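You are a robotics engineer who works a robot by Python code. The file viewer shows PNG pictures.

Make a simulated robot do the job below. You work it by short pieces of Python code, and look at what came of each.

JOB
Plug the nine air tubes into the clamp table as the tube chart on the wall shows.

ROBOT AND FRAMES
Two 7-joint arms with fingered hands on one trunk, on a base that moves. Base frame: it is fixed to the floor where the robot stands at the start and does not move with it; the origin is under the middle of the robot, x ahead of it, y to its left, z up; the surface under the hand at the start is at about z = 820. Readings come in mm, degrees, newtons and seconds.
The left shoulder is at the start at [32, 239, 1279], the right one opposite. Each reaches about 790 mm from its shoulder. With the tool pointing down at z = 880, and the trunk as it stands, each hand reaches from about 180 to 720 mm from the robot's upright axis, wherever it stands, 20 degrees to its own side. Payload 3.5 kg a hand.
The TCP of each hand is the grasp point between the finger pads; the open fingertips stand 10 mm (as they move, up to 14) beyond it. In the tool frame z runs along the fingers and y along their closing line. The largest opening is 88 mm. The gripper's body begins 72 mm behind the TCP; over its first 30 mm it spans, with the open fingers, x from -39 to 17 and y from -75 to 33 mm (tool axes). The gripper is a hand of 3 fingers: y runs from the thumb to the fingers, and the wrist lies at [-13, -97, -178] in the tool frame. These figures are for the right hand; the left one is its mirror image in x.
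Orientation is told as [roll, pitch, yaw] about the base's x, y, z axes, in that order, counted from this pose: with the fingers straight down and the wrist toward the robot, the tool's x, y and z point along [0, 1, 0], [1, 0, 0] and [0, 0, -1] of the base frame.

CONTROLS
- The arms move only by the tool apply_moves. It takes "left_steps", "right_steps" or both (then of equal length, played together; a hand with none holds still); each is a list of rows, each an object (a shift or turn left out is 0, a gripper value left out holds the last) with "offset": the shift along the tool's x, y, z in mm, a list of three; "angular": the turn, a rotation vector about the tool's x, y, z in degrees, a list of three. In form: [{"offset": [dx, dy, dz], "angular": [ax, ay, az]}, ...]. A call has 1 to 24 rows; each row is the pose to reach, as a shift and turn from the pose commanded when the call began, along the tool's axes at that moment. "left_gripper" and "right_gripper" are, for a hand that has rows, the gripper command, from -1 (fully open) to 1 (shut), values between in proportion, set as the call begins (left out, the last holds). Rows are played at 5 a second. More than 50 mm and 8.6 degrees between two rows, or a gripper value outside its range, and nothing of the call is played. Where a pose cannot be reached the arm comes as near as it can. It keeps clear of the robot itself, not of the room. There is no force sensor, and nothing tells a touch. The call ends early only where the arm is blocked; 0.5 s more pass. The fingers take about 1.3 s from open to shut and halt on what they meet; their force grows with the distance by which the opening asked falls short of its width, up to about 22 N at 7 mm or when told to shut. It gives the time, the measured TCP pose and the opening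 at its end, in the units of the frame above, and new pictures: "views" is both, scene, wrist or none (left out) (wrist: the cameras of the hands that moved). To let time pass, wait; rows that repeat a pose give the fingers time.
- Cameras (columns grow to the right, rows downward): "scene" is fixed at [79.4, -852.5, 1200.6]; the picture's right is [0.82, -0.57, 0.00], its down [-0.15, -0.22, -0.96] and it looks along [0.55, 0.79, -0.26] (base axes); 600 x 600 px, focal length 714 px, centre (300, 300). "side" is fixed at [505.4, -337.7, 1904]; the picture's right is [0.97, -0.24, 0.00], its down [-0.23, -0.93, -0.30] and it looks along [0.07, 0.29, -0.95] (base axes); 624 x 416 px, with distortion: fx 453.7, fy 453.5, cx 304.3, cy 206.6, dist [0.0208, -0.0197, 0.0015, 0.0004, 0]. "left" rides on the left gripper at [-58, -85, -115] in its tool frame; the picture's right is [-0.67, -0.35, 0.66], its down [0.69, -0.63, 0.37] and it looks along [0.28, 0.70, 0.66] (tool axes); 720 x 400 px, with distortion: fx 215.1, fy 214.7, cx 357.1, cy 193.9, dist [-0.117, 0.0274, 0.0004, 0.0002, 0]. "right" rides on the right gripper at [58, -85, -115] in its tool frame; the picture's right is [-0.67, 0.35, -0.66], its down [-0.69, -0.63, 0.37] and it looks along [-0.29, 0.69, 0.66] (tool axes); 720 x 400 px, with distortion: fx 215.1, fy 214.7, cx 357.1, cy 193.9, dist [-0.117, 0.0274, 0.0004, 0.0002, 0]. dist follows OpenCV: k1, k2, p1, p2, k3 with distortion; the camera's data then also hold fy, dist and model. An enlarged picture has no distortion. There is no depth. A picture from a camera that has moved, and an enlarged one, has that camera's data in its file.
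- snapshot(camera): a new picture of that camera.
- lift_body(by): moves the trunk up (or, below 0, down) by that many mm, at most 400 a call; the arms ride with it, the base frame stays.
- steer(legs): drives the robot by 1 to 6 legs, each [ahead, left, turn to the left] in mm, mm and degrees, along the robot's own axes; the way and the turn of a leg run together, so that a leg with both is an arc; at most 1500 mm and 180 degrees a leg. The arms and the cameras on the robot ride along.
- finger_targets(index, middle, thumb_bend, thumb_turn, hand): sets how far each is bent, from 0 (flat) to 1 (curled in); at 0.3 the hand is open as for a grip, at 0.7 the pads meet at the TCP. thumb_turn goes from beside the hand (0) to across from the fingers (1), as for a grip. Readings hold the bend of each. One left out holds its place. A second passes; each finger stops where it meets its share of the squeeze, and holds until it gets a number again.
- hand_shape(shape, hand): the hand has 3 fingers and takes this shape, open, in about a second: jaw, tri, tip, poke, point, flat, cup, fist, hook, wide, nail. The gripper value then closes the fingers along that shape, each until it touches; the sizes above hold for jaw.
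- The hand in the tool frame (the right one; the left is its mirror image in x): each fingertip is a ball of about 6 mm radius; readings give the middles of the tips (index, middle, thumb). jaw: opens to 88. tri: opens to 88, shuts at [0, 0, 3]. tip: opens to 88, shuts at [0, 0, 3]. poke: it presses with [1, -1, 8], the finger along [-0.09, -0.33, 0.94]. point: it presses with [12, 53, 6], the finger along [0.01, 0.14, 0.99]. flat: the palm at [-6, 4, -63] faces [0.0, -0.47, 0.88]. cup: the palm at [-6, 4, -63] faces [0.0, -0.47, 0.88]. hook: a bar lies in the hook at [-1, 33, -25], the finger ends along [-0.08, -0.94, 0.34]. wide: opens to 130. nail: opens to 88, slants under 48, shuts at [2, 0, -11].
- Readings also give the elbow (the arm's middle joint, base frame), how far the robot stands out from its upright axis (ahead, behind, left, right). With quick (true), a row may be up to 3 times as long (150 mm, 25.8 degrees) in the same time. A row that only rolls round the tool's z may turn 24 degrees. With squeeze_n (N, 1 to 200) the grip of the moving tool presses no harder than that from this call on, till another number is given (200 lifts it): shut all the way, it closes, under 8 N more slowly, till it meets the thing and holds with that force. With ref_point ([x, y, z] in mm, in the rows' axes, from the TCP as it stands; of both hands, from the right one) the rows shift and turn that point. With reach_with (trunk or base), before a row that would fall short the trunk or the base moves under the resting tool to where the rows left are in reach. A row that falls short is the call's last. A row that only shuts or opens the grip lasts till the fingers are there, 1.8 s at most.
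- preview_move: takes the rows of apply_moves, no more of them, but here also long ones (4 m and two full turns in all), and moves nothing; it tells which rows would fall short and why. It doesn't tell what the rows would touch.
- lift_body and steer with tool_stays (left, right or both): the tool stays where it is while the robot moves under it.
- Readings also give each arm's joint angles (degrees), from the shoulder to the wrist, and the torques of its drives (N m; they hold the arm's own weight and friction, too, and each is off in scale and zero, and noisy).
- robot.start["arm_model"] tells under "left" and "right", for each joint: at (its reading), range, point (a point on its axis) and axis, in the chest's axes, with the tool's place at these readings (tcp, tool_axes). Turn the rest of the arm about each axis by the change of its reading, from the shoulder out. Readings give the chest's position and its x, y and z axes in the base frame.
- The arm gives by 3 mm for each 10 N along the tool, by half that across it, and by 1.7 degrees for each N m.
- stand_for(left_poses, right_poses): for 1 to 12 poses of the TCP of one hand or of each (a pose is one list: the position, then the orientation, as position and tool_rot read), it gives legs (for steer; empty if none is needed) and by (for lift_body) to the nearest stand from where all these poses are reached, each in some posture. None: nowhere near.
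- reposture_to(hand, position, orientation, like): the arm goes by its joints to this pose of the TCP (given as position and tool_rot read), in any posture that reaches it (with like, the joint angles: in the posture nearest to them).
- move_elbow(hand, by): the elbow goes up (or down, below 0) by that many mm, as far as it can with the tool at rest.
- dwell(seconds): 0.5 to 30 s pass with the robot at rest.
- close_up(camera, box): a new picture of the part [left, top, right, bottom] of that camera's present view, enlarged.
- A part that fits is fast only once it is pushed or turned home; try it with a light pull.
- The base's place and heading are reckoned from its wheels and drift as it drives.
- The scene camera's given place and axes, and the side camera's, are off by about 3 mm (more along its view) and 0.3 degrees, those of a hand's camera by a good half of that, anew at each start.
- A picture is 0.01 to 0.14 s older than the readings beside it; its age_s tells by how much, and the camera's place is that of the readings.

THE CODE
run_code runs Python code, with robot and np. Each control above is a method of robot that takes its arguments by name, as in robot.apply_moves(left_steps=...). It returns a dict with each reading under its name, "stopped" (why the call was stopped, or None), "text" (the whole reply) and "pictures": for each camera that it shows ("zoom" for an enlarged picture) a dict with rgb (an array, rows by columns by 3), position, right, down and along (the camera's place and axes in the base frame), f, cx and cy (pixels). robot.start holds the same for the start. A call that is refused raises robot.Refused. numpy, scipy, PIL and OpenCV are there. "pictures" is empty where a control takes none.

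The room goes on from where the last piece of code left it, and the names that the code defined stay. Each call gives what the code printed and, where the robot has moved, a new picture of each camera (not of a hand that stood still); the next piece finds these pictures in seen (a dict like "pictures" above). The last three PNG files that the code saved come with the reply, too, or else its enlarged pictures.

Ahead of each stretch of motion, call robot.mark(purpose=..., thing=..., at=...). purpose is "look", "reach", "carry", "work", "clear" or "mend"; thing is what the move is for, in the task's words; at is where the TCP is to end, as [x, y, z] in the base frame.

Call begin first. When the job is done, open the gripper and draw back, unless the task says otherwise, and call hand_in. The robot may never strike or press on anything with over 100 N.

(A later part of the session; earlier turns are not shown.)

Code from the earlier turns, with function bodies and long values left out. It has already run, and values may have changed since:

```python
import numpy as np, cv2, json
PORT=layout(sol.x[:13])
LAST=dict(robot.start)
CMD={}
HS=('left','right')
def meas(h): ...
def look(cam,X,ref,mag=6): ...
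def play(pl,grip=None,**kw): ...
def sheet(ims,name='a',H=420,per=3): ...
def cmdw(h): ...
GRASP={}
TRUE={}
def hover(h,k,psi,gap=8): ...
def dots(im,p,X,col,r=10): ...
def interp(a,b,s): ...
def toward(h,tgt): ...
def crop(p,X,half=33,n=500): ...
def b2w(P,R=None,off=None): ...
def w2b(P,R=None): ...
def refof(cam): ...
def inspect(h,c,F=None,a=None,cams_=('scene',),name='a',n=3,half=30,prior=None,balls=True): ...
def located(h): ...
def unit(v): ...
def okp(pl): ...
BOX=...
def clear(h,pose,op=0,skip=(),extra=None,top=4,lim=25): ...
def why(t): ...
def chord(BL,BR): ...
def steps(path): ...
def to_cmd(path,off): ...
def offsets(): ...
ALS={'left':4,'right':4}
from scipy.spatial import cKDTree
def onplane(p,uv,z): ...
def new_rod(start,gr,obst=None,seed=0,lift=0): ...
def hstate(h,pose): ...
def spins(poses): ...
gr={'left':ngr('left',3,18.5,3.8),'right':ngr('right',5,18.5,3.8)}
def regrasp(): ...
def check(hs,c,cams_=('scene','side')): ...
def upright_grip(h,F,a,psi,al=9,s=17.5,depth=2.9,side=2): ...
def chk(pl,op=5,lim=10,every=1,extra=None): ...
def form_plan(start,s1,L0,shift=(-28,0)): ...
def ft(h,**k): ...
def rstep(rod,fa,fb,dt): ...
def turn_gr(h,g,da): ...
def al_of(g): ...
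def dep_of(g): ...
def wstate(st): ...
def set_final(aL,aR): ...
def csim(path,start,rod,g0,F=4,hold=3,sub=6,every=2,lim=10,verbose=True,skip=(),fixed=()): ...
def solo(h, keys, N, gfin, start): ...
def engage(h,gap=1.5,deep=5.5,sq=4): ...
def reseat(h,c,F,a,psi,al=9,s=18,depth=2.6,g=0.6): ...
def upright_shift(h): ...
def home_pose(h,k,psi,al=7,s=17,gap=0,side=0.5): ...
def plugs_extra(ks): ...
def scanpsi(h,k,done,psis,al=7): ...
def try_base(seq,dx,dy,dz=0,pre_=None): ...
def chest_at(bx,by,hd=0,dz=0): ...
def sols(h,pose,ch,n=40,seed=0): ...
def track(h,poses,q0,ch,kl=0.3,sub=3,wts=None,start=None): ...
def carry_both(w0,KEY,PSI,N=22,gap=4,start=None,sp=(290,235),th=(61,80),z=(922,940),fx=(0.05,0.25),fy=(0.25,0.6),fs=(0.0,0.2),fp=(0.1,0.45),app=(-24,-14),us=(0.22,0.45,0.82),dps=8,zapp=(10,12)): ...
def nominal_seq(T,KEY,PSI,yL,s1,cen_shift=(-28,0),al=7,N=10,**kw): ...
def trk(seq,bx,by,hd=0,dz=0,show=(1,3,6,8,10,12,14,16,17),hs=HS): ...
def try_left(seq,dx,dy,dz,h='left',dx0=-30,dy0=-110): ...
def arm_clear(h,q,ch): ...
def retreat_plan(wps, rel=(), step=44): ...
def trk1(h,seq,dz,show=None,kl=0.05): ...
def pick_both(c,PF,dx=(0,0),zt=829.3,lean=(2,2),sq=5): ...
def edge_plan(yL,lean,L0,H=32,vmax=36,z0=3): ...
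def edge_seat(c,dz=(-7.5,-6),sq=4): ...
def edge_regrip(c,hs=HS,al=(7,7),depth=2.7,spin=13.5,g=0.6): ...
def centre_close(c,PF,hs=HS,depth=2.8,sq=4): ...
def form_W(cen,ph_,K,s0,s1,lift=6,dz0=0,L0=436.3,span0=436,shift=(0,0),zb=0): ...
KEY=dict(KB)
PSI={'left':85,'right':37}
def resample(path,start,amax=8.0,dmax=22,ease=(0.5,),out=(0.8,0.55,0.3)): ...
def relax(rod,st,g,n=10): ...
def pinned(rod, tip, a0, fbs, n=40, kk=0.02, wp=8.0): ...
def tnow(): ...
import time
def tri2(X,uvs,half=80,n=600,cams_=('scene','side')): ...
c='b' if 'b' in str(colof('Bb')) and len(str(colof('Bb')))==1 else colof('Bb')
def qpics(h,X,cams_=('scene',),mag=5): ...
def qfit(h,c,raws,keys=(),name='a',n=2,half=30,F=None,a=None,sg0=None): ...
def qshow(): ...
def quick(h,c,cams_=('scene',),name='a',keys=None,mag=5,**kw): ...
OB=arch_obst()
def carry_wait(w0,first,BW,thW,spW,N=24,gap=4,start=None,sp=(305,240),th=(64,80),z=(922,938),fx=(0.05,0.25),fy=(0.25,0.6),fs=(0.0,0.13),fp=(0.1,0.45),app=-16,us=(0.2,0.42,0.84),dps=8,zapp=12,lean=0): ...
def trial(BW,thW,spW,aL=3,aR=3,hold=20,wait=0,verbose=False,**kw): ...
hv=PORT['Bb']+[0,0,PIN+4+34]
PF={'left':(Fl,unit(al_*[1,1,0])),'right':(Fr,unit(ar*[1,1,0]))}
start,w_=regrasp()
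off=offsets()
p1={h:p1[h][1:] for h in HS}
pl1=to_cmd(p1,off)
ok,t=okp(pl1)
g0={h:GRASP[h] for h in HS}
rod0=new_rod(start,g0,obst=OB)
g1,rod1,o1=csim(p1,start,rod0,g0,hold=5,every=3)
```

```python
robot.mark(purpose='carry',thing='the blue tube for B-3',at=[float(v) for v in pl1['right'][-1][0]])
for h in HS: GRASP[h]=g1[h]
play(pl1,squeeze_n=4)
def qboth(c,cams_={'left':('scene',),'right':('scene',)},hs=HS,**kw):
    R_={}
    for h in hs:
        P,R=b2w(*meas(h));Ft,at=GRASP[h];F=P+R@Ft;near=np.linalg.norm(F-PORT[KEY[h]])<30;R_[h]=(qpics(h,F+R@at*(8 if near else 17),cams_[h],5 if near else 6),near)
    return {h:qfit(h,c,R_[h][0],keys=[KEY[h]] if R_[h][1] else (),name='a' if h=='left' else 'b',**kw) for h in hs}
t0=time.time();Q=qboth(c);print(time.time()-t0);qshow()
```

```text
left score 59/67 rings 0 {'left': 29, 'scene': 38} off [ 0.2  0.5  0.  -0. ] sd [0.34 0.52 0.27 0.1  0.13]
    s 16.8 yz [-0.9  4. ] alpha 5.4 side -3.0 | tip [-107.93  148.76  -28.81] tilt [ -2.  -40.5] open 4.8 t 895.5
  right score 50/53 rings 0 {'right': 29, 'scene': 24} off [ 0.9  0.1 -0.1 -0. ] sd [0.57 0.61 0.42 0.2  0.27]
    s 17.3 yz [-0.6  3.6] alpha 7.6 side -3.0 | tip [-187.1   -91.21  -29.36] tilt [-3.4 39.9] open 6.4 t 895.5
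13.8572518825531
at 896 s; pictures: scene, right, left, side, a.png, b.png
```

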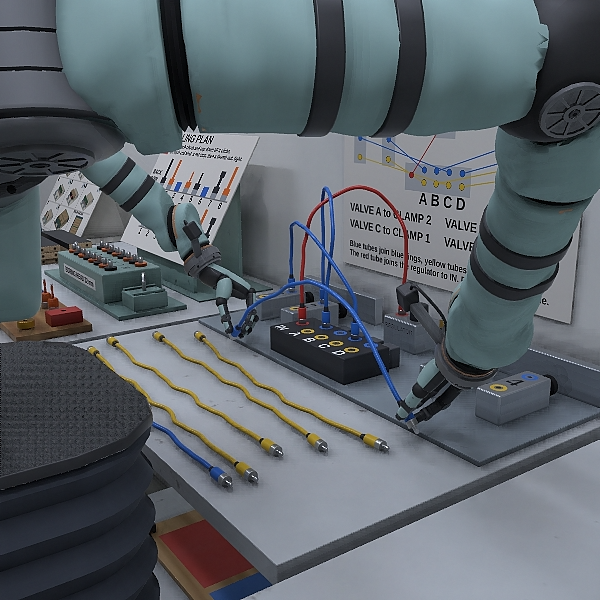

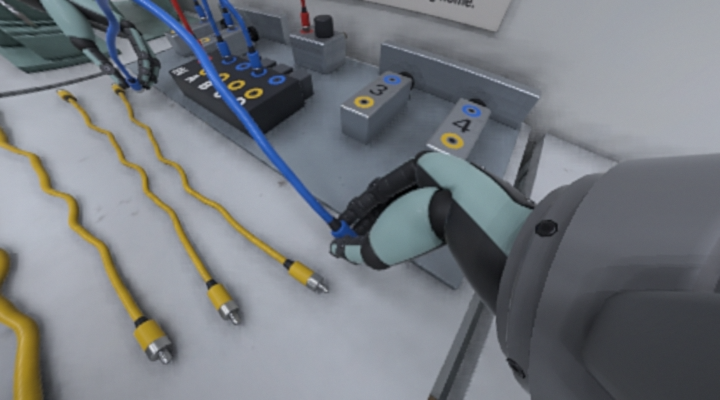

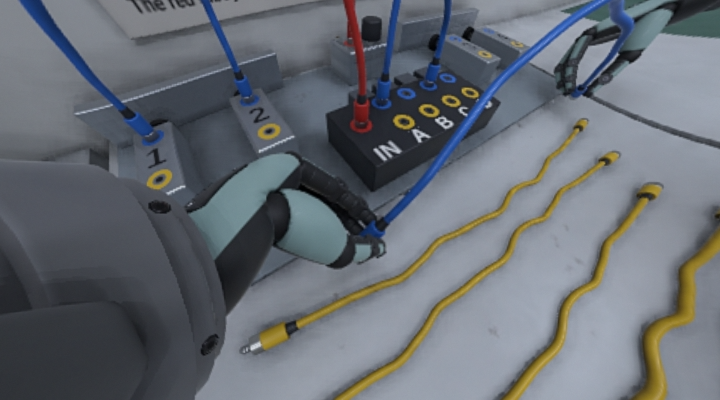

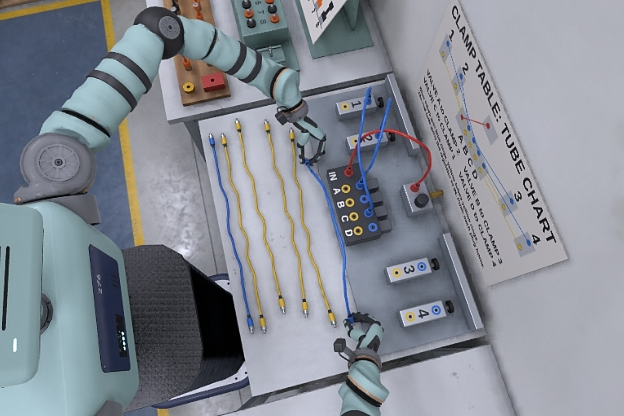

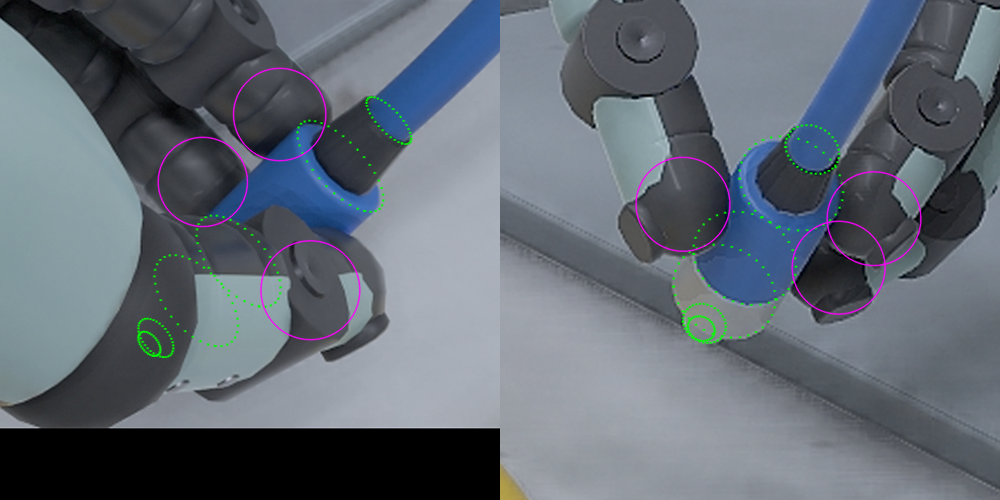

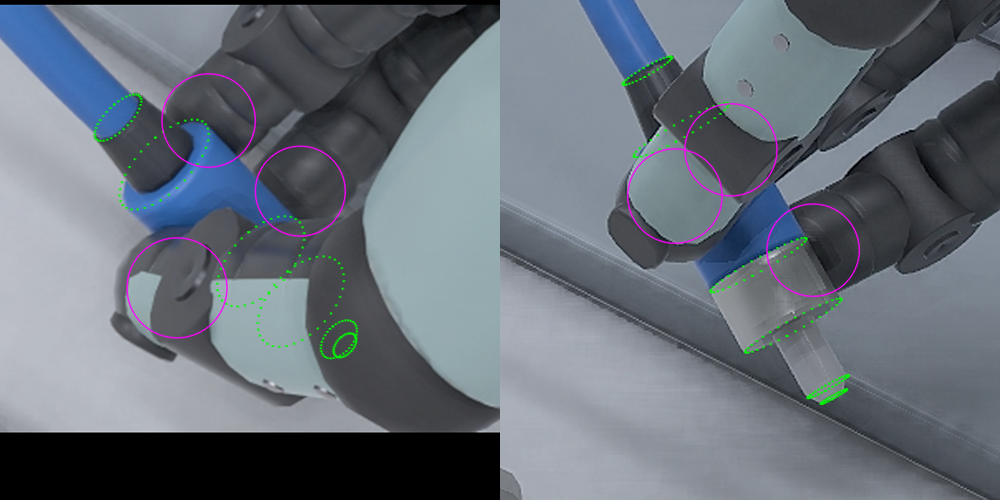

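```python
for h,nm in zip(HS,'ab'): inspect(h,c,name=nm,cams_=('scene','side'));print(LAST[h+'_fingertips'])
st2,w2=regrasp();gnow=dict(gr);off=offsets();print(np.round(w2,1),off['left'][0],off['right'][0])
rod2s=relax(rod1,st2,gnow)
st1=st2;w0n=wstate(st2);rod1=rod2s
PSI['right']=38
for BW,thW,spW in [((650,-10,915),68,45),((650,-10,915),71,45),((648,-5,912),68,42),((650,-20,915),73,42),((650,-20,915),76,42)]:
    pc,g2,rod2=trial(BW,thW,spW,aL=6,aR=8,wait=8,hold=10)
```

```text
pnp left 17 d [ 0.3   0.46  0.92  0.05  0.06 -0.1 ] rms 0.3
  left score 81/102 {'left': 29, 'scene': 37, 'side': 36} off [-0.09  0.06 -0.04 -0.12  0.03  0.17] sd [0.13 0.15 0.19 0.09 0.11]
    F [616.61 104.43 845.06] a [-0.03 -0.7   0.71] | s at TCP 17.0 yz [-0.35  4.72] alpha 5.7 side -3.1
[[-5.1, 10.7, 4.1], [8.5, 11.5, 4.4], [1.1, -11.1, 2.8]]
  pnp right 13 d [-0.4   0.63  0.07  0.05 -0.02 -0.17] rms 0.38
  right score 76/88 {'right': 29, 'scene': 24, 'side': 35} off [ 0.14 -0.   -0.   -0.03 -0.12 -0.06] sd [0.15 0.16 0.25 0.11 0.15]
    F [ 618.47 -310.56  844.71] a [-0.06  0.69  0.72] | s at TCP 17.2 yz [-0.57  3.77] alpha 7.7 side -3.3
[[5.7, 8.9, 3.9], [-9.4, 10.4, 3.4], [0.2, -12.1, 2.3]]
[   0.   615.5   80.5  869.2  616.4 -287.   869.1   45.3   45.8  -20.8  -19.9] [ 0.23 -1.76  0.61] [0.17 1.75 0.3 ]
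(650, -10, 915) th68 sp45 (R sp 74, span 267) rows 18 | arrive aL 8.5 aR 9.7 mom -1.0 -0.4 | +2s aL 9.6 aR 11.3 mom -0.8 -0.4 mid [ 728. -130. 1065.] | wait aL 15.2 gap 40
(650, -10, 915) th71 sp45 (R sp 74, span 267) rows 18 | arrive aL 7.7 aR 9.2 mom -1.4 -0.7 | +2s aL 8.1 aR 10.5 mom -1.1 -0.7 mid [ 731. -127. 1065.] | wait aL 10.7 gap 40
(648, -5, 912) th68 sp42 (R sp 74, span 272) rows 17 | arrive aL 7.8 aR 9.0 mom -1.3 -0.8 | +2s aL 8.4 aR 10.0 mom -1.1 -0.8 mid [ 731. -124. 1061.] | wait aL 11.2 gap 38
(650, -20, 915) th73 sp42 (R sp 75, span 258) rows 18 | arrive aL 8.0 aR 9.8 mom -1.3 -0.4 | +2s aL 8.6 aR 11.6 mom -1.0 -0.4 mid [ 729. -133. 1067.] | wait aL 12.2 gap 43
(650, -20, 915) th76 sp42 (R sp 75, span 258) rows 18 | arrive aL 7.1 aR 9.4 mom -1.7 -0.7 | +2s aL 7.1 aR 10.8 mom -1.3 -0.6 mid [ 731. -130. 1067.] | wait aL 7.7 gap 43
at 896 s; pictures: a.png, b.png
```

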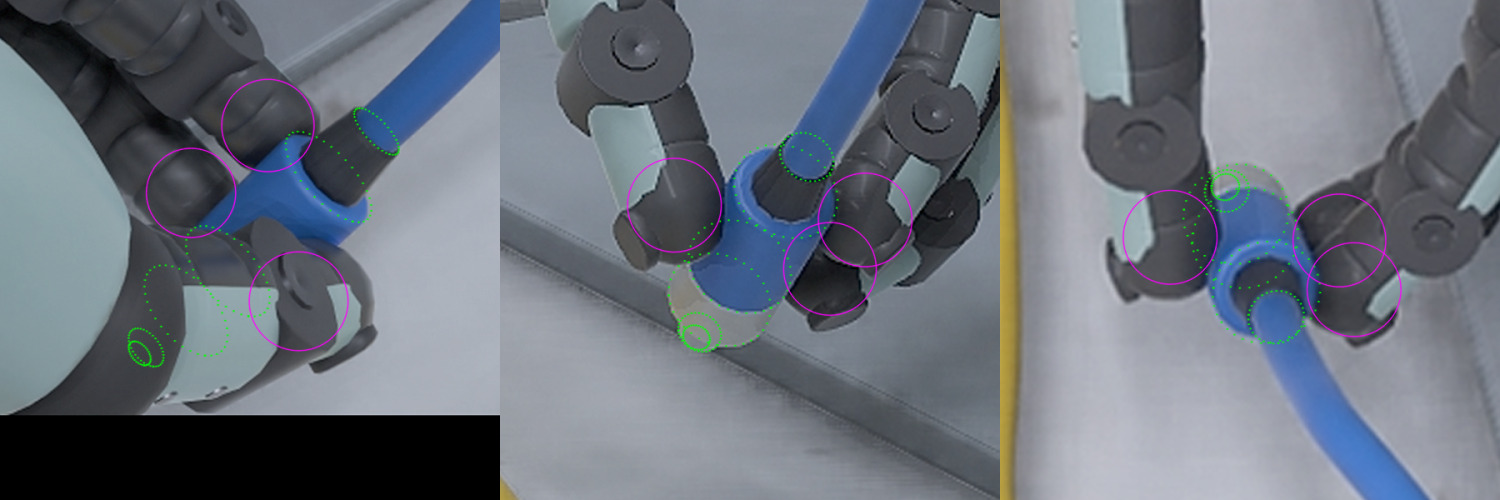

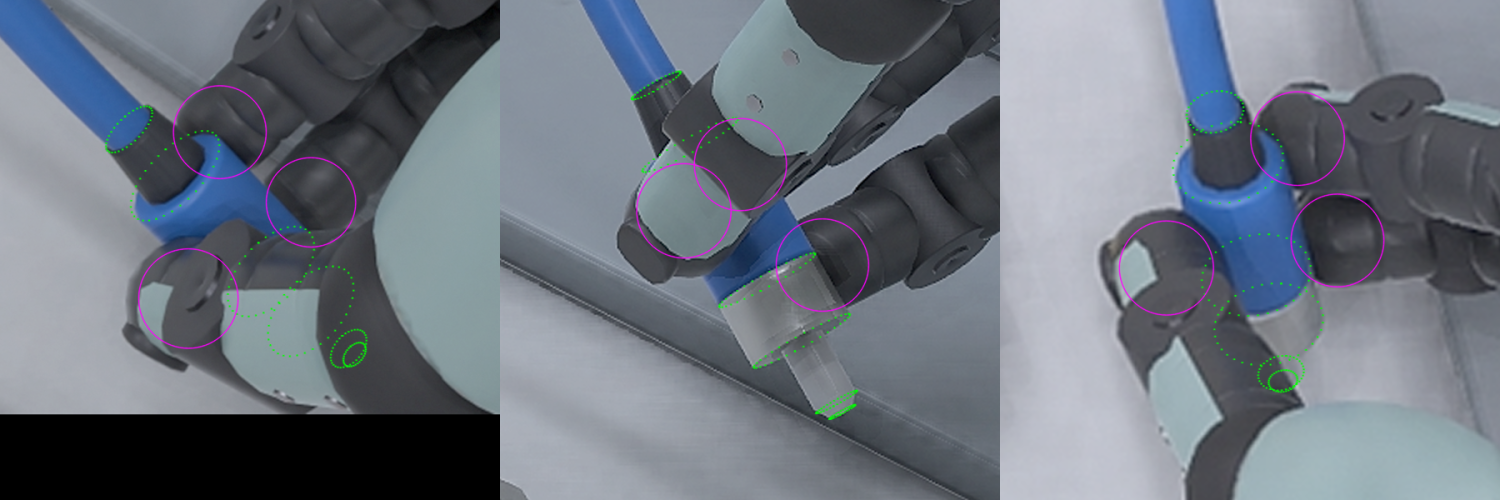

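```python
def trial(BW,thW,spW,aL=3,aR=3,hold=20,wait=0,verbose=False,first='right',F=2.2,**kw):
    set_final(aL,aR);pc,wE=carry_wait(w0n,first,BW,thW,spW,N=40,start=st1,**kw);pc=resample(pc,st1);oth='left' if first=='right' else 'right'
    g2,rod2,o2=csim(pc,st1,rod1,gnow,F=F,hold=hold,sub=3,every=4,verbose=verbose);n=len(pc['left']);e={h:pc[h][-1] for h in HS}
    tx='%s th%d sp%d (sp %.0f %.0f, span %.0f) rows %d | arrive aL %.1f aR %.1f mom %.1f %.1f | +%ds aL %.1f aR %.1f mid %s'%(BW,thW,spW,wE[9],wE[10],chord(np.array(wE[1:4]),np.array(wE[4:7]))[2],n,al_of(o2[n-1]['g']['left']),al_of(o2[n-1]['g']['right']),o2[n-1]['al']['left'],o2[n-1]['al']['right'],hold/5,al_of(g2['left']),al_of(g2['right']),rod2.P[12].round())
    if wait:
        g3,rod3,o3=csim({h:[e[h]] for h in HS},e,rod2,g2,F=F,hold=wait*5,sub=1,verbose=False,fixed=(first,));tx+=' | wait a %.1f'%al_of(g3[oth])
    T=cKDTree(OB);print(tx,'gap %.0f'%min(T.query(o['P'])[0].min()-6 for o in o2));return pc,g2,rod2
for BW,thW,spW in [((650,-20,915),73,42),((650,-20,915),76,42),((652,-25,915),75,42)]:
    pc,g2,rod2=trial(BW,thW,spW,aL=6,aR=8,wait=8,hold=10)
pc,g2,rod2=trial((650,-20,915),74,42,aL=6.5,aR=8.3,wait=8,hold=2,verbose=True)
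pl2=to_cmd(pc,off);ok,t=okp(pl2);print(why(t),steps({h:[CMD[h]]+pl2[h] for h in HS}));chk(pl2,op=2,lim=12)
e={h:pc[h][-1] for h in HS};G0=dict(GRASP);A0=dict(ALS);GRASP['left']=g2['left'];ALS['left']=al_of(g2['left'])
ps=solo('left',[(0.6,hv+[-26,3,10],(-0.0,-0.1,1),83),(1,hv,(0,0,1),85)],9,turn_gr('left',g2['left'],2),e['left']);GRASP.update(G0);ALS.update(A0)
print(why(okp({'left':pl2['left']+[w2b(*p) for p in ps[1::2]+[ps[-1],(ps[-1][0]-[0,0,24],ps[-1][1])]]})[1]))
```

```text
(650, -20, 915) th73 sp42 (sp 42 75, span 258) rows 18 | arrive aL 7.0 aR 8.5 mom -1.3 -0.5 | +2s aL 6.8 aR 9.0 mid [ 736. -129. 1068.] | wait a 5.9 gap 42
(650, -20, 915) th76 sp42 (sp 42 75, span 258) rows 18 | arrive aL 6.2 aR 8.1 mom -1.7 -0.7 | +2s aL 5.5 aR 8.3 mid [ 738. -126. 1068.] | wait a 2.6 gap 41
(652, -25, 915) th75 sp42 (sp 42 75, span 253) rows 18 | arrive aL 7.0 aR 8.8 mom -1.2 -0.4 | +2s aL 6.8 aR 9.3 mid [ 735. -131. 1070.] | wait a 6.1 gap 42
 4 L al +0.3 tw +0.1 sd +0.3 a= 6.1 | R al -0.2 tw +0.2 sd -0.3 a= 8.0 | mid [ 625. -108. 1067.] gap 88 [] []
 8 L al +0.3 tw +0.6 sd +0.0 a= 6.4 | R al -0.7 tw +1.4 sd -0.8 a= 8.1 | mid [ 662. -117. 1088.] gap 88 [] []
12 L al +0.3 tw +0.8 sd -0.5 a= 6.9 | R al -0.5 tw +2.6 sd -1.7 a= 8.3 | mid [ 701. -119. 1085.] gap 67 [] []
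16 L al -1.1 tw +0.3 sd +0.1 a= 7.0 | R al -0.6 tw +2.5 sd -3.3 a= 8.5 | mid [ 733. -120. 1076.] gap 45 [] []
20 L al -1.1 tw -0.8 sd +0.3 a= 6.9 | R al -0.6 tw +1.2 sd -2.8 a= 8.6 | mid [ 737. -127. 1067.] gap 41 [] []
(650, -20, 915) th74 sp42 (sp 42 75, span 258) rows 18 | arrive aL 6.9 aR 8.5 mom -1.4 -0.6 | +0s aL 6.9 aR 8.6 mid [ 737. -127. 1067.] | wait a 5.4 gap 41
ok {'left': (np.float64(21.0), np.float64(7.6)), 'right': (np.float64(20.1), np.float64(7.6))}
  left []
  right []
ok
at 896 s; pictures: scene, side
```

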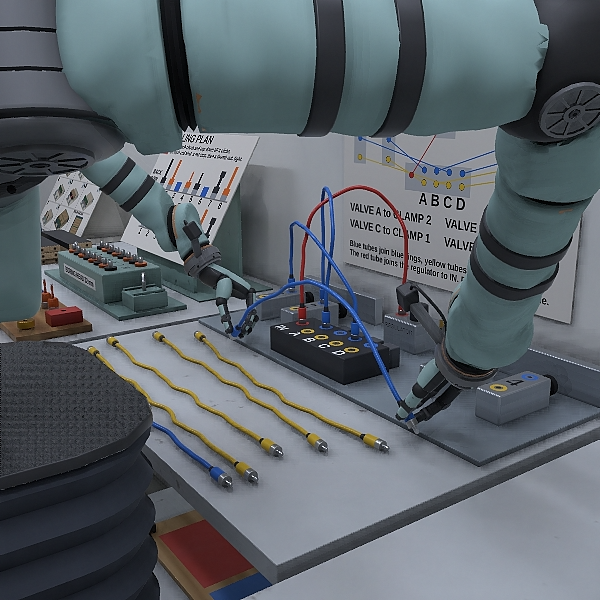

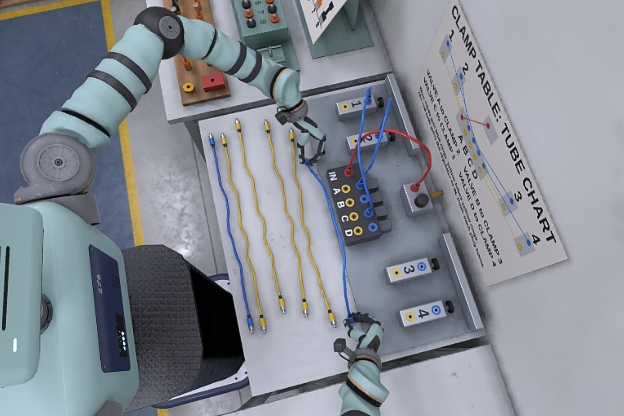

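```python
robot.mark(purpose='carry',thing='the blue tube to clamp 3, blue ring',at=[float(v) for v in pl2['right'][-1][0]])
for h in HS: GRASP[h]=g2[h]
play(pl2,squeeze_n=2.2)
Q=qboth(c,{'right':('scene','side'),'left':('scene',)},hs=('right','left'));qshow()
```

```text
right score 64/73 rings 0 {'right': 29, 'scene': 12, 'side': 32} off [-1.2 -0.2 -0.   0.1  0.   0.1] sd [0.22 0.18 0.24 0.1  0.15]
    s 16.8 yz [-0.4  5. ] alpha 8.1 side -3.3 | tip [-1.81 -0.39  4.61] tilt [0.  0.2] open 7.0 t 899.8
  left score 45/50 rings 0 {'left': 28, 'scene': 22} off [ 0.1 -0.2 -0.   0. ] sd [0.69 0.91 0.39 0.29 0.47]
    s 17.6 yz [0.1 6.2] alpha 5.2 side -1.8 | tip [-81.41  24.95   4.97] tilt [ 10.6 -11.8] open 7.0 t 899.8
at 900 s; pictures: scene, right, left, side, b.png, a.png
```

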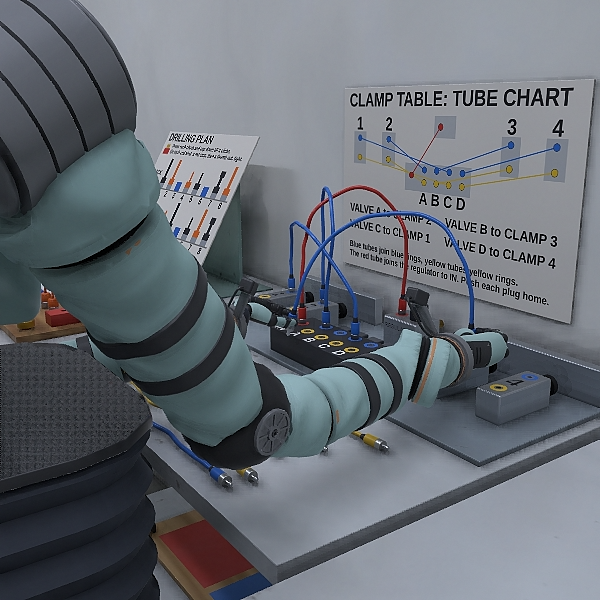

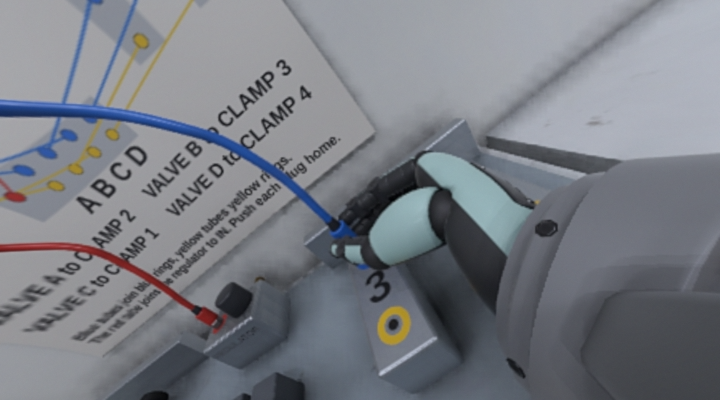

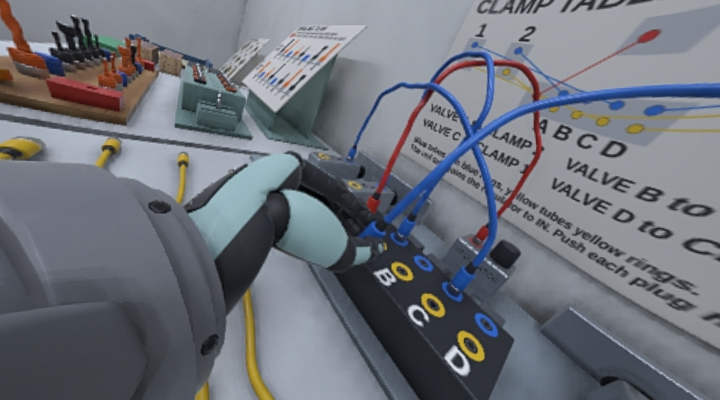

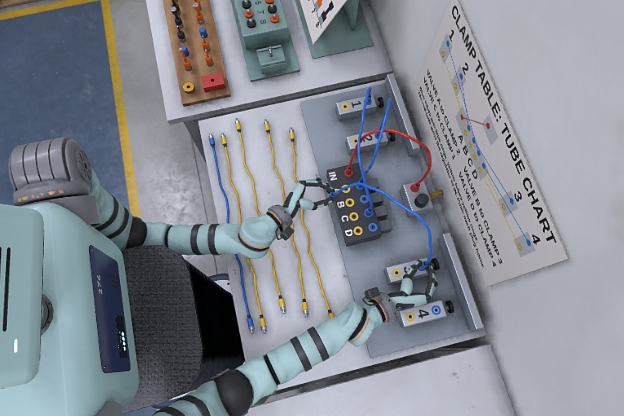

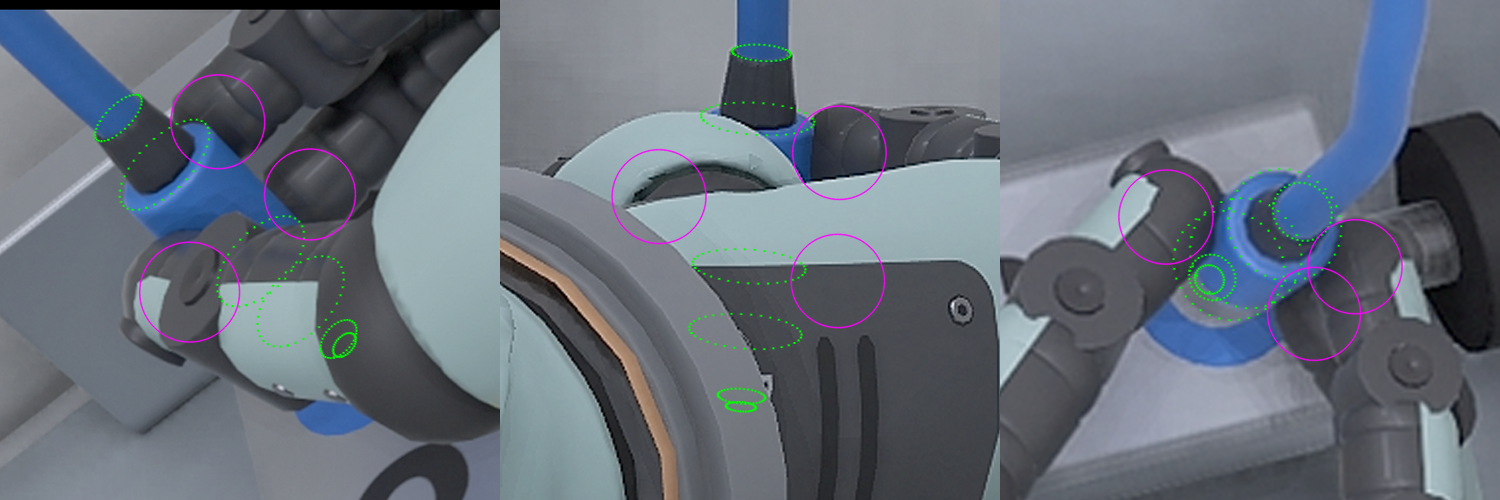

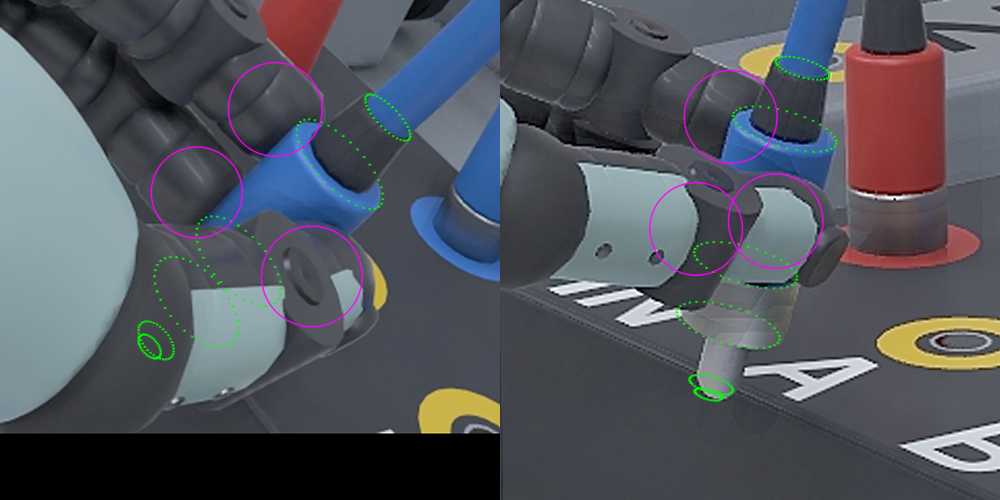

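```python
out=check(HS,c)
for h in HS: print(LAST[h+'_fingertips'])
print(offsets()['left'][0],offsets()['right'][0])
```

```text
pnp left 10 d [ 0.24 -0.15 -0.43  0.03  0.01 -0.13] rms 0.16
  left score 66/82 {'left': 28, 'scene': 22, 'side': 32} off [ 0.04  0.05 -0.02 -0.   -0.02 -0.04] sd [0.2  0.19 0.2  0.13 0.15]
    F [645.84 -14.58 881.57] a [ 0.15 -0.22  0.96] | s at TCP 17.2 yz [-0.02  6.08] alpha 6.8 side -3.1
   >> left Bb tip [-80.41  25.24   5.11] tilt [  8.8 -12.8] open 7.0
  pnp right 2 d [ 0.14 -0.76 -1.15 -0.01 -0.   -0.09] rms 0.22
  right score 62/74 {'right': 29, 'scene': 12, 'side': 33} off [ 0.15  0.03 -0.02 -0.01  0.03  0.  ] sd [0.22 0.18 0.24 0.1  0.15]
    F [ 804.23 -226.42  881.34] a [0. 0. 1.] | s at TCP 16.8 yz [-0.71  4.51] alpha 8.1 side -3.2
   >> right 3b tip [-1.91 -0.41  4.51] tilt [0.1 0.1] open 7.0
[[-5.1, 10.7, 4.1], [9.4, 9.9, 4.4], [-0.2, -10.6, 2.6]]
[[5.7, 8.9, 3.9], [-9.2, 9.8, 2.9], [-0.6, -11.6, 2.9]]
[0.34 0.49 0.8 ] [2.39 2.85 0.16]
at 900 s; pictures: a.png, b.png
```

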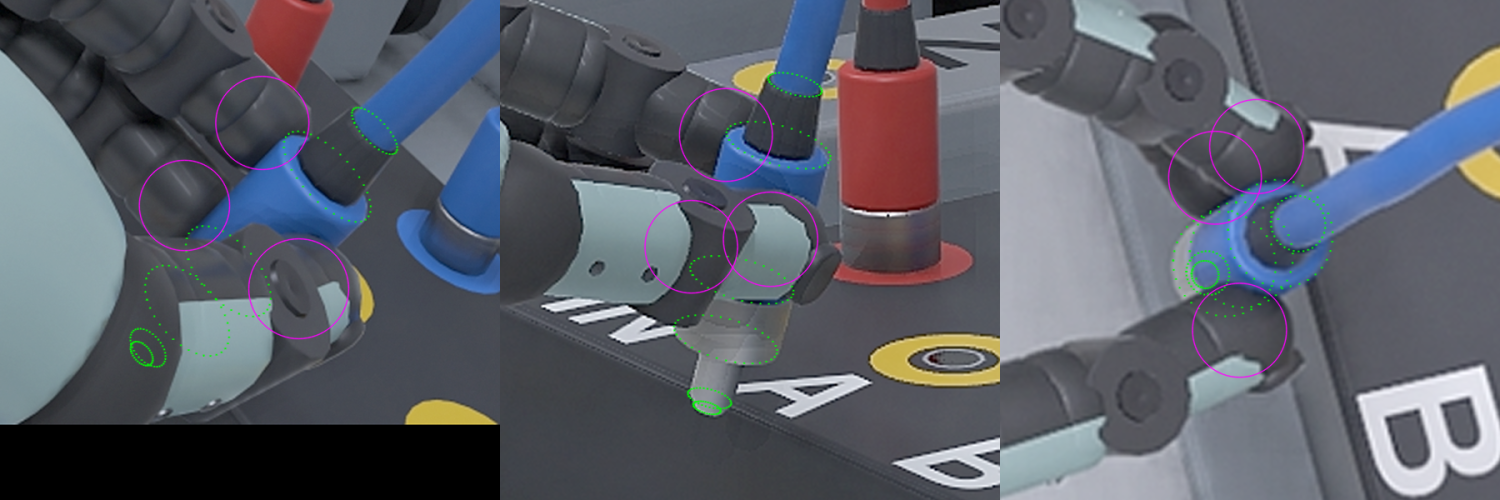

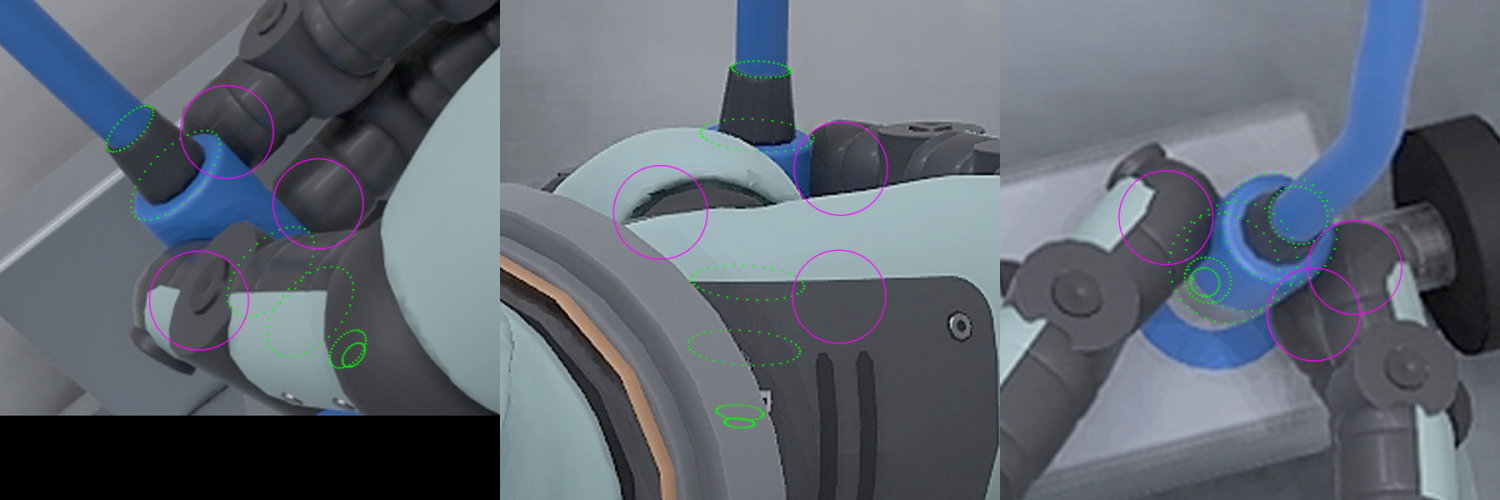

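```python
print(BOX['valve'])
X=np.array([655,-20,867.]);ims=[]
for cam in ('scene','side','left'):
    p=look(cam,X,refof(cam),5)[1]
    if cam=='left': p=located('left')[0](p)
    q=crop(p,X,30,600);im=q['rgb'].copy();lo,hi=BOX['valve'];dots(im,q,np.array([[lo[0],y,hi[2]] for y in np.arange(-70,30,2.)]),(0,255,0),10);ims.append(im)
sheet(ims,'a',H=600)
```

```text
([655, -133, 820], [741, 56, 867.5])
at 900 s; pictures: a.png
```

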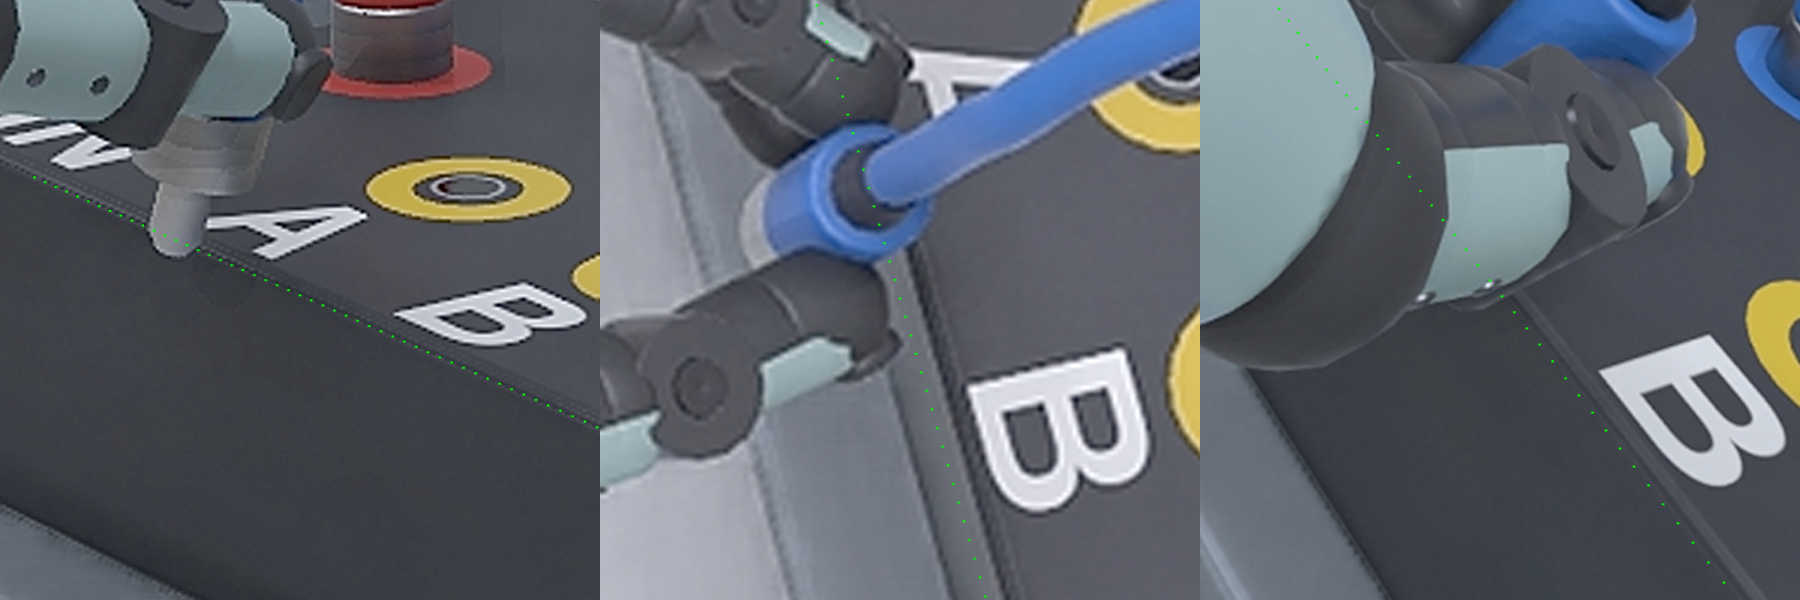

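```python
qs={}
for cam in ('scene','side','left'):
    p=look(cam,X,refof(cam),5)[1]
    if cam=='left': p=located('left')[0](p)
    qs[cam]=crop(p,X,30,600)
for cam,uvs in (('left',[(325,290),(440,445),(552,590),(316,294),(544,594)]),('side',[(345,400),(382,570),(356,400),(392,570)]),('scene',[(300,287),(560,405),(300,280),(560,398)])):
    print(cam,[onplane(qs[cam],np.array(uv,float),867.4)[:2].round(1).tolist() for uv in uvs])
EX=656.8
def edge_rest(h,y,tilt,ty,psi,sc,depth,al,s=17.2,side=-3):
    a=unit(np.array([np.tan(np.radians(tilt)),np.tan(np.radians(ty)),1]));n=unit(np.cross([0,1.,0],a));n=n*np.sign(n[0])
    F=np.array([EX,y,867.4])-6.4*n-sc*a
    return upright_grip(h,F,a,psi,al=al,s=s,depth=depth,side=side),F,a
B0=BOX['valve'];BOX['valve']=([EX,-133,820],[741,56,867.4])
for tilt in (15,25,35):
  for psi in (76,83,90):
    print(tilt,psi,[(sc,[(x[0],x[1][:3],x[2][:3]) for x in clear('left',edge_rest('left',-18,tilt,-10,psi,sc,3.1,7)[0],op=1,top=2,lim=8)]) for sc in (13,15,17)])
```

```text
left [[658.2, -19.9], [657.4, -38.3], [657.3, -53.5], [656.8, -20.1], [656.2, -53.5]]
side [[656.5, -31.3], [655.4, -49.3], [657.6, -31.6], [656.4, -49.5]]
scene [[656.7, -17.6], [656.2, -62.3], [658.0, -15.8], [657.4, -60.7]]
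15 76 [(13, [(-2.5, 'mid', 'val'), (1.9, 'thu', 'val')]), (15, [(-2.0, 'mid', 'val'), (1.5, 'thu', 'val')]), (17, [(-1.5, 'mid', 'val'), (1.2, 'ind', 'val')])]
15 83 [(13, [(-1.4, 'mid', 'val'), (0.5, 'thu', 'val')]), (15, [(-0.8, 'mid', 'val'), (-0.2, 'thu', 'val')]), (17, [(-0.3, 'mid', 'val'), (0.2, 'thu', 'val')])]
15 90 [(13, [(-0.5, 'thu', 'val'), (-0.1, 'mid', 'val')]), (15, [(-1.8, 'thu', 'val'), (0.4, 'mid', 'val')]), (17, [(-1.4, 'thu', 'val'), (0.9, 'mid', 'val')])]
25 76 [(13, [(-1.6, 'mid', 'val'), (1.8, 'thu', 'val')]), (15, [(-0.8, 'mid', 'val'), (1.2, 'thu', 'val')]), (17, [(0.1, 'mid', 'val'), (0.8, 'ind', 'val')])]
25 83 [(13, [(-0.5, 'mid', 'val'), (0.4, 'thu', 'val')]), (15, [(-0.4, 'thu', 'val'), (0.3, 'mid', 'val')]), (17, [(0.0, 'thu', 'val'), (1.2, 'mid', 'val')])]
25 90 [(13, [(-0.5, 'thu', 'val'), (0.7, 'mid', 'val')]), (15, [(-2.0, 'thu', 'val'), (1.5, 'mid', 'val')]), (17, [(-1.5, 'thu', 'val'), (2.3, 'ind', 'val')])]
35 76 [(13, [(-0.7, 'mid', 'val'), (1.7, 'thu', 'val')]), (15, [(0.4, 'mid', 'val'), (1.1, 'thu', 'val')]), (17, [(0.0, 'ind', 'val'), (1.3, 'thu', 'val')])]
35 83 [(13, [(0.3, 'mid', 'val'), (0.4, 'thu', 'val')]), (15, [(-0.6, 'thu', 'val'), (1.4, 'mid', 'val')]), (17, [(-0.2, 'thu', 'val'), (0.9, 'ind', 'val')])]
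35 90 [(13, [(-0.5, 'thu', 'val'), (1.3, 'mid', 'val')]), (15, [(-2.1, 'thu', 'val'), (2.5, 'mid', 'val')]), (17, [(-1.6, 'thu', 'val'), (1.8, 'ind', 'val')])]
at 900 s; pictures: 6290_zoom.png, 6291_zoom.png, 6292_zoom.png
```

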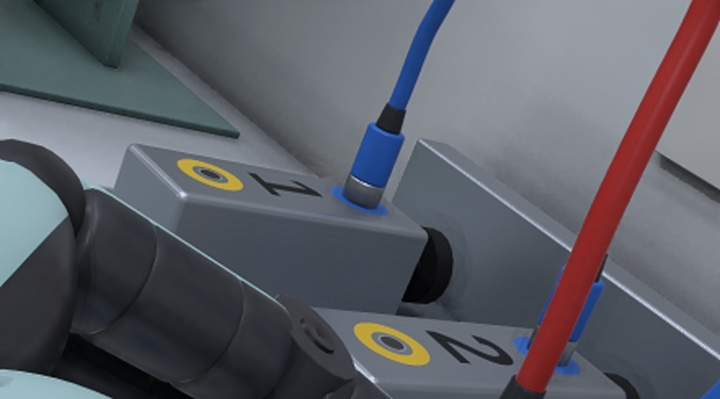

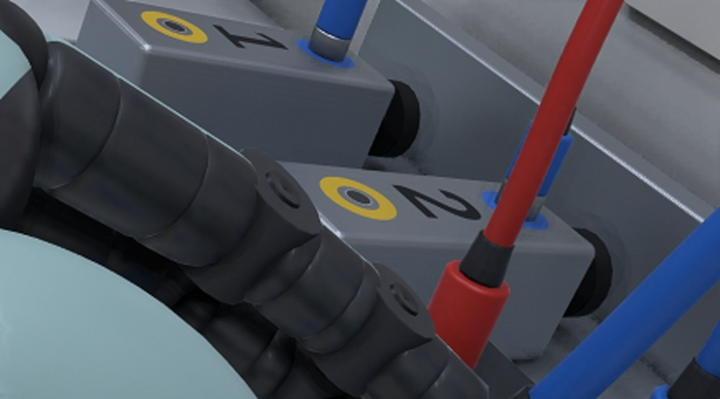

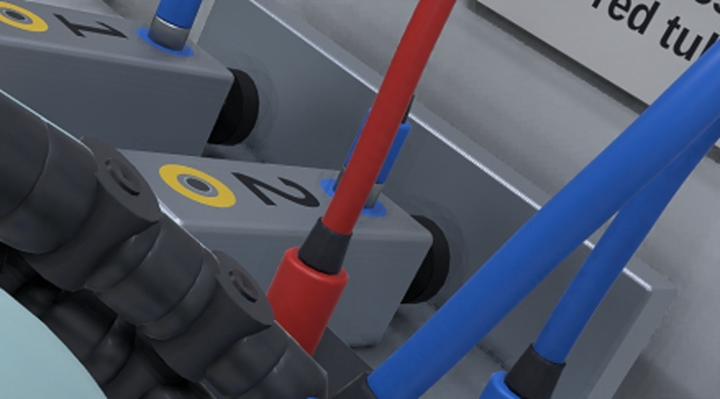

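```python
EX=656.6;BOX['valve']=([EX,-133,820],[741,56,867.4])
res=[]
for tilt in (22,28):
  for ty in (-10,-16,-22):
    for psi in (74,77,80,83):
      for sc in (14,15.5,17):
        cl=clear('left',edge_rest('left',-18,tilt,ty,psi,sc,3.1,7)[0],op=1,top=3,lim=8);res.append((cl[0][0],tilt,ty,psi,sc,[(x[0],x[1][:3]) for x in cl]))
for r_ in sorted(res,key=lambda r:-r[0])[:8]: print(r_)
P,R=TRUE['left'];print('heading now',np.degrees(np.arctan2(R[0,2],-R[1,2])),R.round(2))
```

```text
(0.8, 28, -16, 80, 17, [(0.8, 'mid'), (0.9, 'thu'), (2.0, 'ind')])
(0.7, 28, -10, 77, 17, [(0.7, 'ind'), (0.7, 'mid'), (1.3, 'thu')])
(0.6, 28, -10, 80, 17, [(0.6, 'thu'), (1.0, 'ind'), (1.1, 'mid')])
(0.5, 28, -22, 83, 17, [(0.5, 'thu'), (0.9, 'mid'), (3.4, 'ind')])
(0.4, 28, -22, 80, 17, [(0.4, 'mid'), (1.2, 'thu'), (3.0, 'ind')])
(0.3, 22, -16, 83, 17, [(0.3, 'thu'), (0.4, 'mid'), (2.8, 'ind')])
(0.3, 28, -16, 77, 17, [(0.3, 'mid'), (1.6, 'thu'), (1.7, 'ind')])
(0.3, 28, -16, 83, 17, [(0.3, 'thu'), (1.2, 'mid'), (2.4, 'ind')])
heading now 80.99781988599563 [[-0.28  0.2   0.94]
 [ 0.19  0.97 -0.15]
 [-0.94  0.14 -0.31]]
at 900 s; pictures: none, as the robot has not moved
```

```python
off=offsets();hL='left';H_=lambda d:edge_rest('left',-19,28,-16,80,16.5,d,7)[0]
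t0_=TRUE['left'];Hs=H_(8.6)
rowsL=[]
for u in (0.22,0.58,0.88,1.0):
    P,R=interp(t0_,Hs,u);rowsL.append((P,R))
rowsL+=[H_(5.2),H_(2.4),H_(2.0)]
Ft,at=GRASP['left']
for P,R in rowsL[:4]:
    F=P+R@(Ft+[0,0,0.4]);a=R@at;S_=np.arange(-9,25.1,1.);C=F+S_[:,None]*a;q=np.c_[EX-C[:,0],C[:,2]-867.4];d=np.linalg.norm(np.maximum(q,0),axis=1)-np.where(S_<0,2.2,6.4)
    print(F.round(1),'plug clearance %.1f'%d.min(),clear('left',(P,R),op=1,top=2,lim=8))
h='right';tg=toward(h,hover(h,KEY[h],PSI[h],1.5));c0=cmdw(h)
rowsR=[interp(c0,tg,0.55),tg,(tg[0]-[0,0,0.7],tg[1]),(tg[0]-[0,0,4.2],tg[1]),(tg[0]-[0,0,7],tg[1]),(tg[0]-[0,0,7.5],tg[1]),(tg[0]-[0,0,7.5],tg[1])]
pl3={'left':[w2b(P+off['left'][0],R@off['left'][1]) for P,R in rowsL],'right':[w2b(*p) for p in rowsR]}
print(why(okp(pl3)[1]),steps({h:[CMD[h]]+pl3[h] for h in HS}),(tg[0]-c0[0]).round(2))
rodw=relax(rod2,{h:TRUE[h] for h in HS},dict(GRASP));_=csim({'left':rowsL,'right':[TRUE['right']]*7},{h:TRUE[h] for h in HS},rodw,dict(GRASP),hold=10,every=3,lim=-5)
```

```text
[645.3 -14.5 876. ] plug clearance 7.8 []
[643.7 -14.3 867.5] plug clearance 5.7 [(7.7, 'middle', 'valve')]
[642.4 -14.2 860.5] plug clearance 3.4 [(4.7, 'middle', 'valve'), (6.9, 'thumb', 'valve')]
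[641.9 -14.1 857.8] plug clearance 2.0 [(5.0, 'middle', 'valve'), (5.5, 'thumb', 'valve')]
ok {'left': (np.float64(8.6), np.float64(6.7)), 'right': (np.float64(3.5), np.float64(0.1))} [ 1.85  0.39 -3.02]
 3 L al +2.3 tw +0.2 sd -2.9 a= 7.7 | R al -2.8 tw +0.1 sd -1.1 a= 8.1 | mid [ 757. -112. 1054.] gap 12 [] []
 6 L al +1.9 tw -0.1 sd -2.8 a= 8.6 | R al -2.6 tw +0.3 sd -1.1 a= 7.8 | mid [ 764. -105. 1051.] gap 2 [] []
 9 L al +1.0 tw +0.0 sd -3.1 a= 9.5 | R al -2.7 tw +0.3 sd -1.1 a= 7.4 | mid [ 764. -104. 1051.] gap 3 [] []
12 L al +0.6 tw +0.1 sd -3.2 a=10.3 | R al -2.8 tw +0.3 sd -1.1 a= 7.0 | mid [ 764. -103. 1051.] gap 3 [] []
15 L al +0.5 tw +0.1 sd -3.2 a=11.1 | R al -2.7 tw +0.3 sd -1.2 a= 6.6 | mid [ 764. -103. 1051.] gap 4 [] []
17 L al +0.4 tw +0.1 sd -3.1 a=11.6 | R al -2.7 tw +0.3 sd -1.2 a= 6.3 | mid [ 764. -103. 1051.] gap 4 [] []
at 900 s; pictures: scene, side
```

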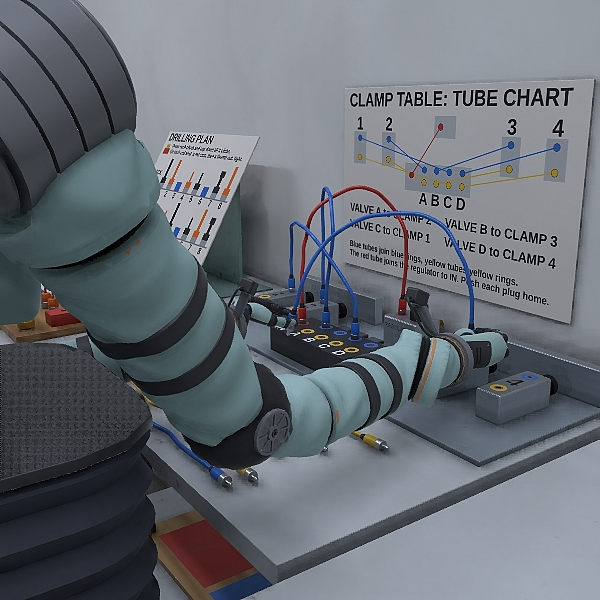

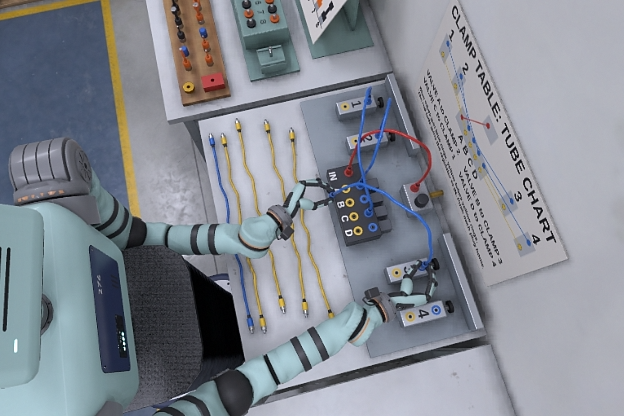

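```python
for y,tl,ty in ((-19,24,-18),(-40,26,-18),(-55,26,-18),(-40,24,-22),(10,26,-20)):
    H_=lambda d:edge_rest('left',y,tl,ty,81,16.8,d,7)[0];rl=[interp(t0_,H_(8.6),u) for u in (0.22,0.58,0.88,1.0)]+[H_(5.2),H_(3.1),H_(3.1)]
    print(y,tl,ty,clear('left',H_(3.1),op=1,top=3,lim=8));_=csim({'left':rl,'right':[TRUE['right']]*7},{h:TRUE[h] for h in HS},rodw,dict(GRASP),hold=25,every=16,lim=-5,fixed=('right',),F=3)
```

```text
-19 24 -18 [(0.2, 'middle', 'valve'), (0.8, 'thumb', 'valve'), (2.9, 'index', 'valve')]
16 L al +0.8 tw -0.2 sd -2.8 a=10.6 | mid [ 752. -111. 1054.] gap 14 []
32 L al +0.5 tw -0.2 sd -2.3 a=14.6 | mid [ 744. -114. 1055.] gap 22 []
-40 26 -18 [(0.5, 'middle', 'valve'), (0.7, 'thumb', 'valve'), (2.8, 'index', 'valve')]
16 L al +1.6 tw +0.1 sd -4.1 a=12.1 | mid [ 752. -119. 1060.] gap 22 []
32 L al +1.3 tw -0.0 sd -3.2 a=18.0 | mid [ 741. -125. 1061.] gap 32 []
-55 26 -18 [(0.5, 'middle', 'valve'), (0.7, 'thumb', 'valve'), (2.8, 'index', 'valve')]
16 L al +2.2 tw +0.1 sd -4.7 a=13.1 | mid [ 749. -127. 1064.] gap 31 []
32 L al +1.8 tw +0.0 sd -3.6 a=20.3 | mid [ 735. -134. 1065.] gap 42 []
-40 24 -22 [(-0.0, 'middle', 'valve'), (0.9, 'thumb', 'valve'), (3.5, 'index', 'valve')]
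16 L al +2.1 tw -0.0 sd -4.2 a=12.8 | mid [ 742. -127. 1061.] gap 31 []
32 L al +1.6 tw -0.2 sd -3.1 a=19.6 | mid [ 729. -133. 1061.] gap 42 []
10 26 -20 [(0.3, 'middle', 'valve'), (0.8, 'thumb', 'valve'), (3.1, 'index', 'valve')]
16 L al +0.3 tw -0.3 sd -1.2 a=10.0 | mid [ 754.  -99. 1044.] gap 4 []
32 L al -0.2 tw -0.3 sd -1.1 a=12.6 | mid [ 751.  -99. 1045.] gap 6 []
at 900 s; pictures: none, as the robot has not moved
```

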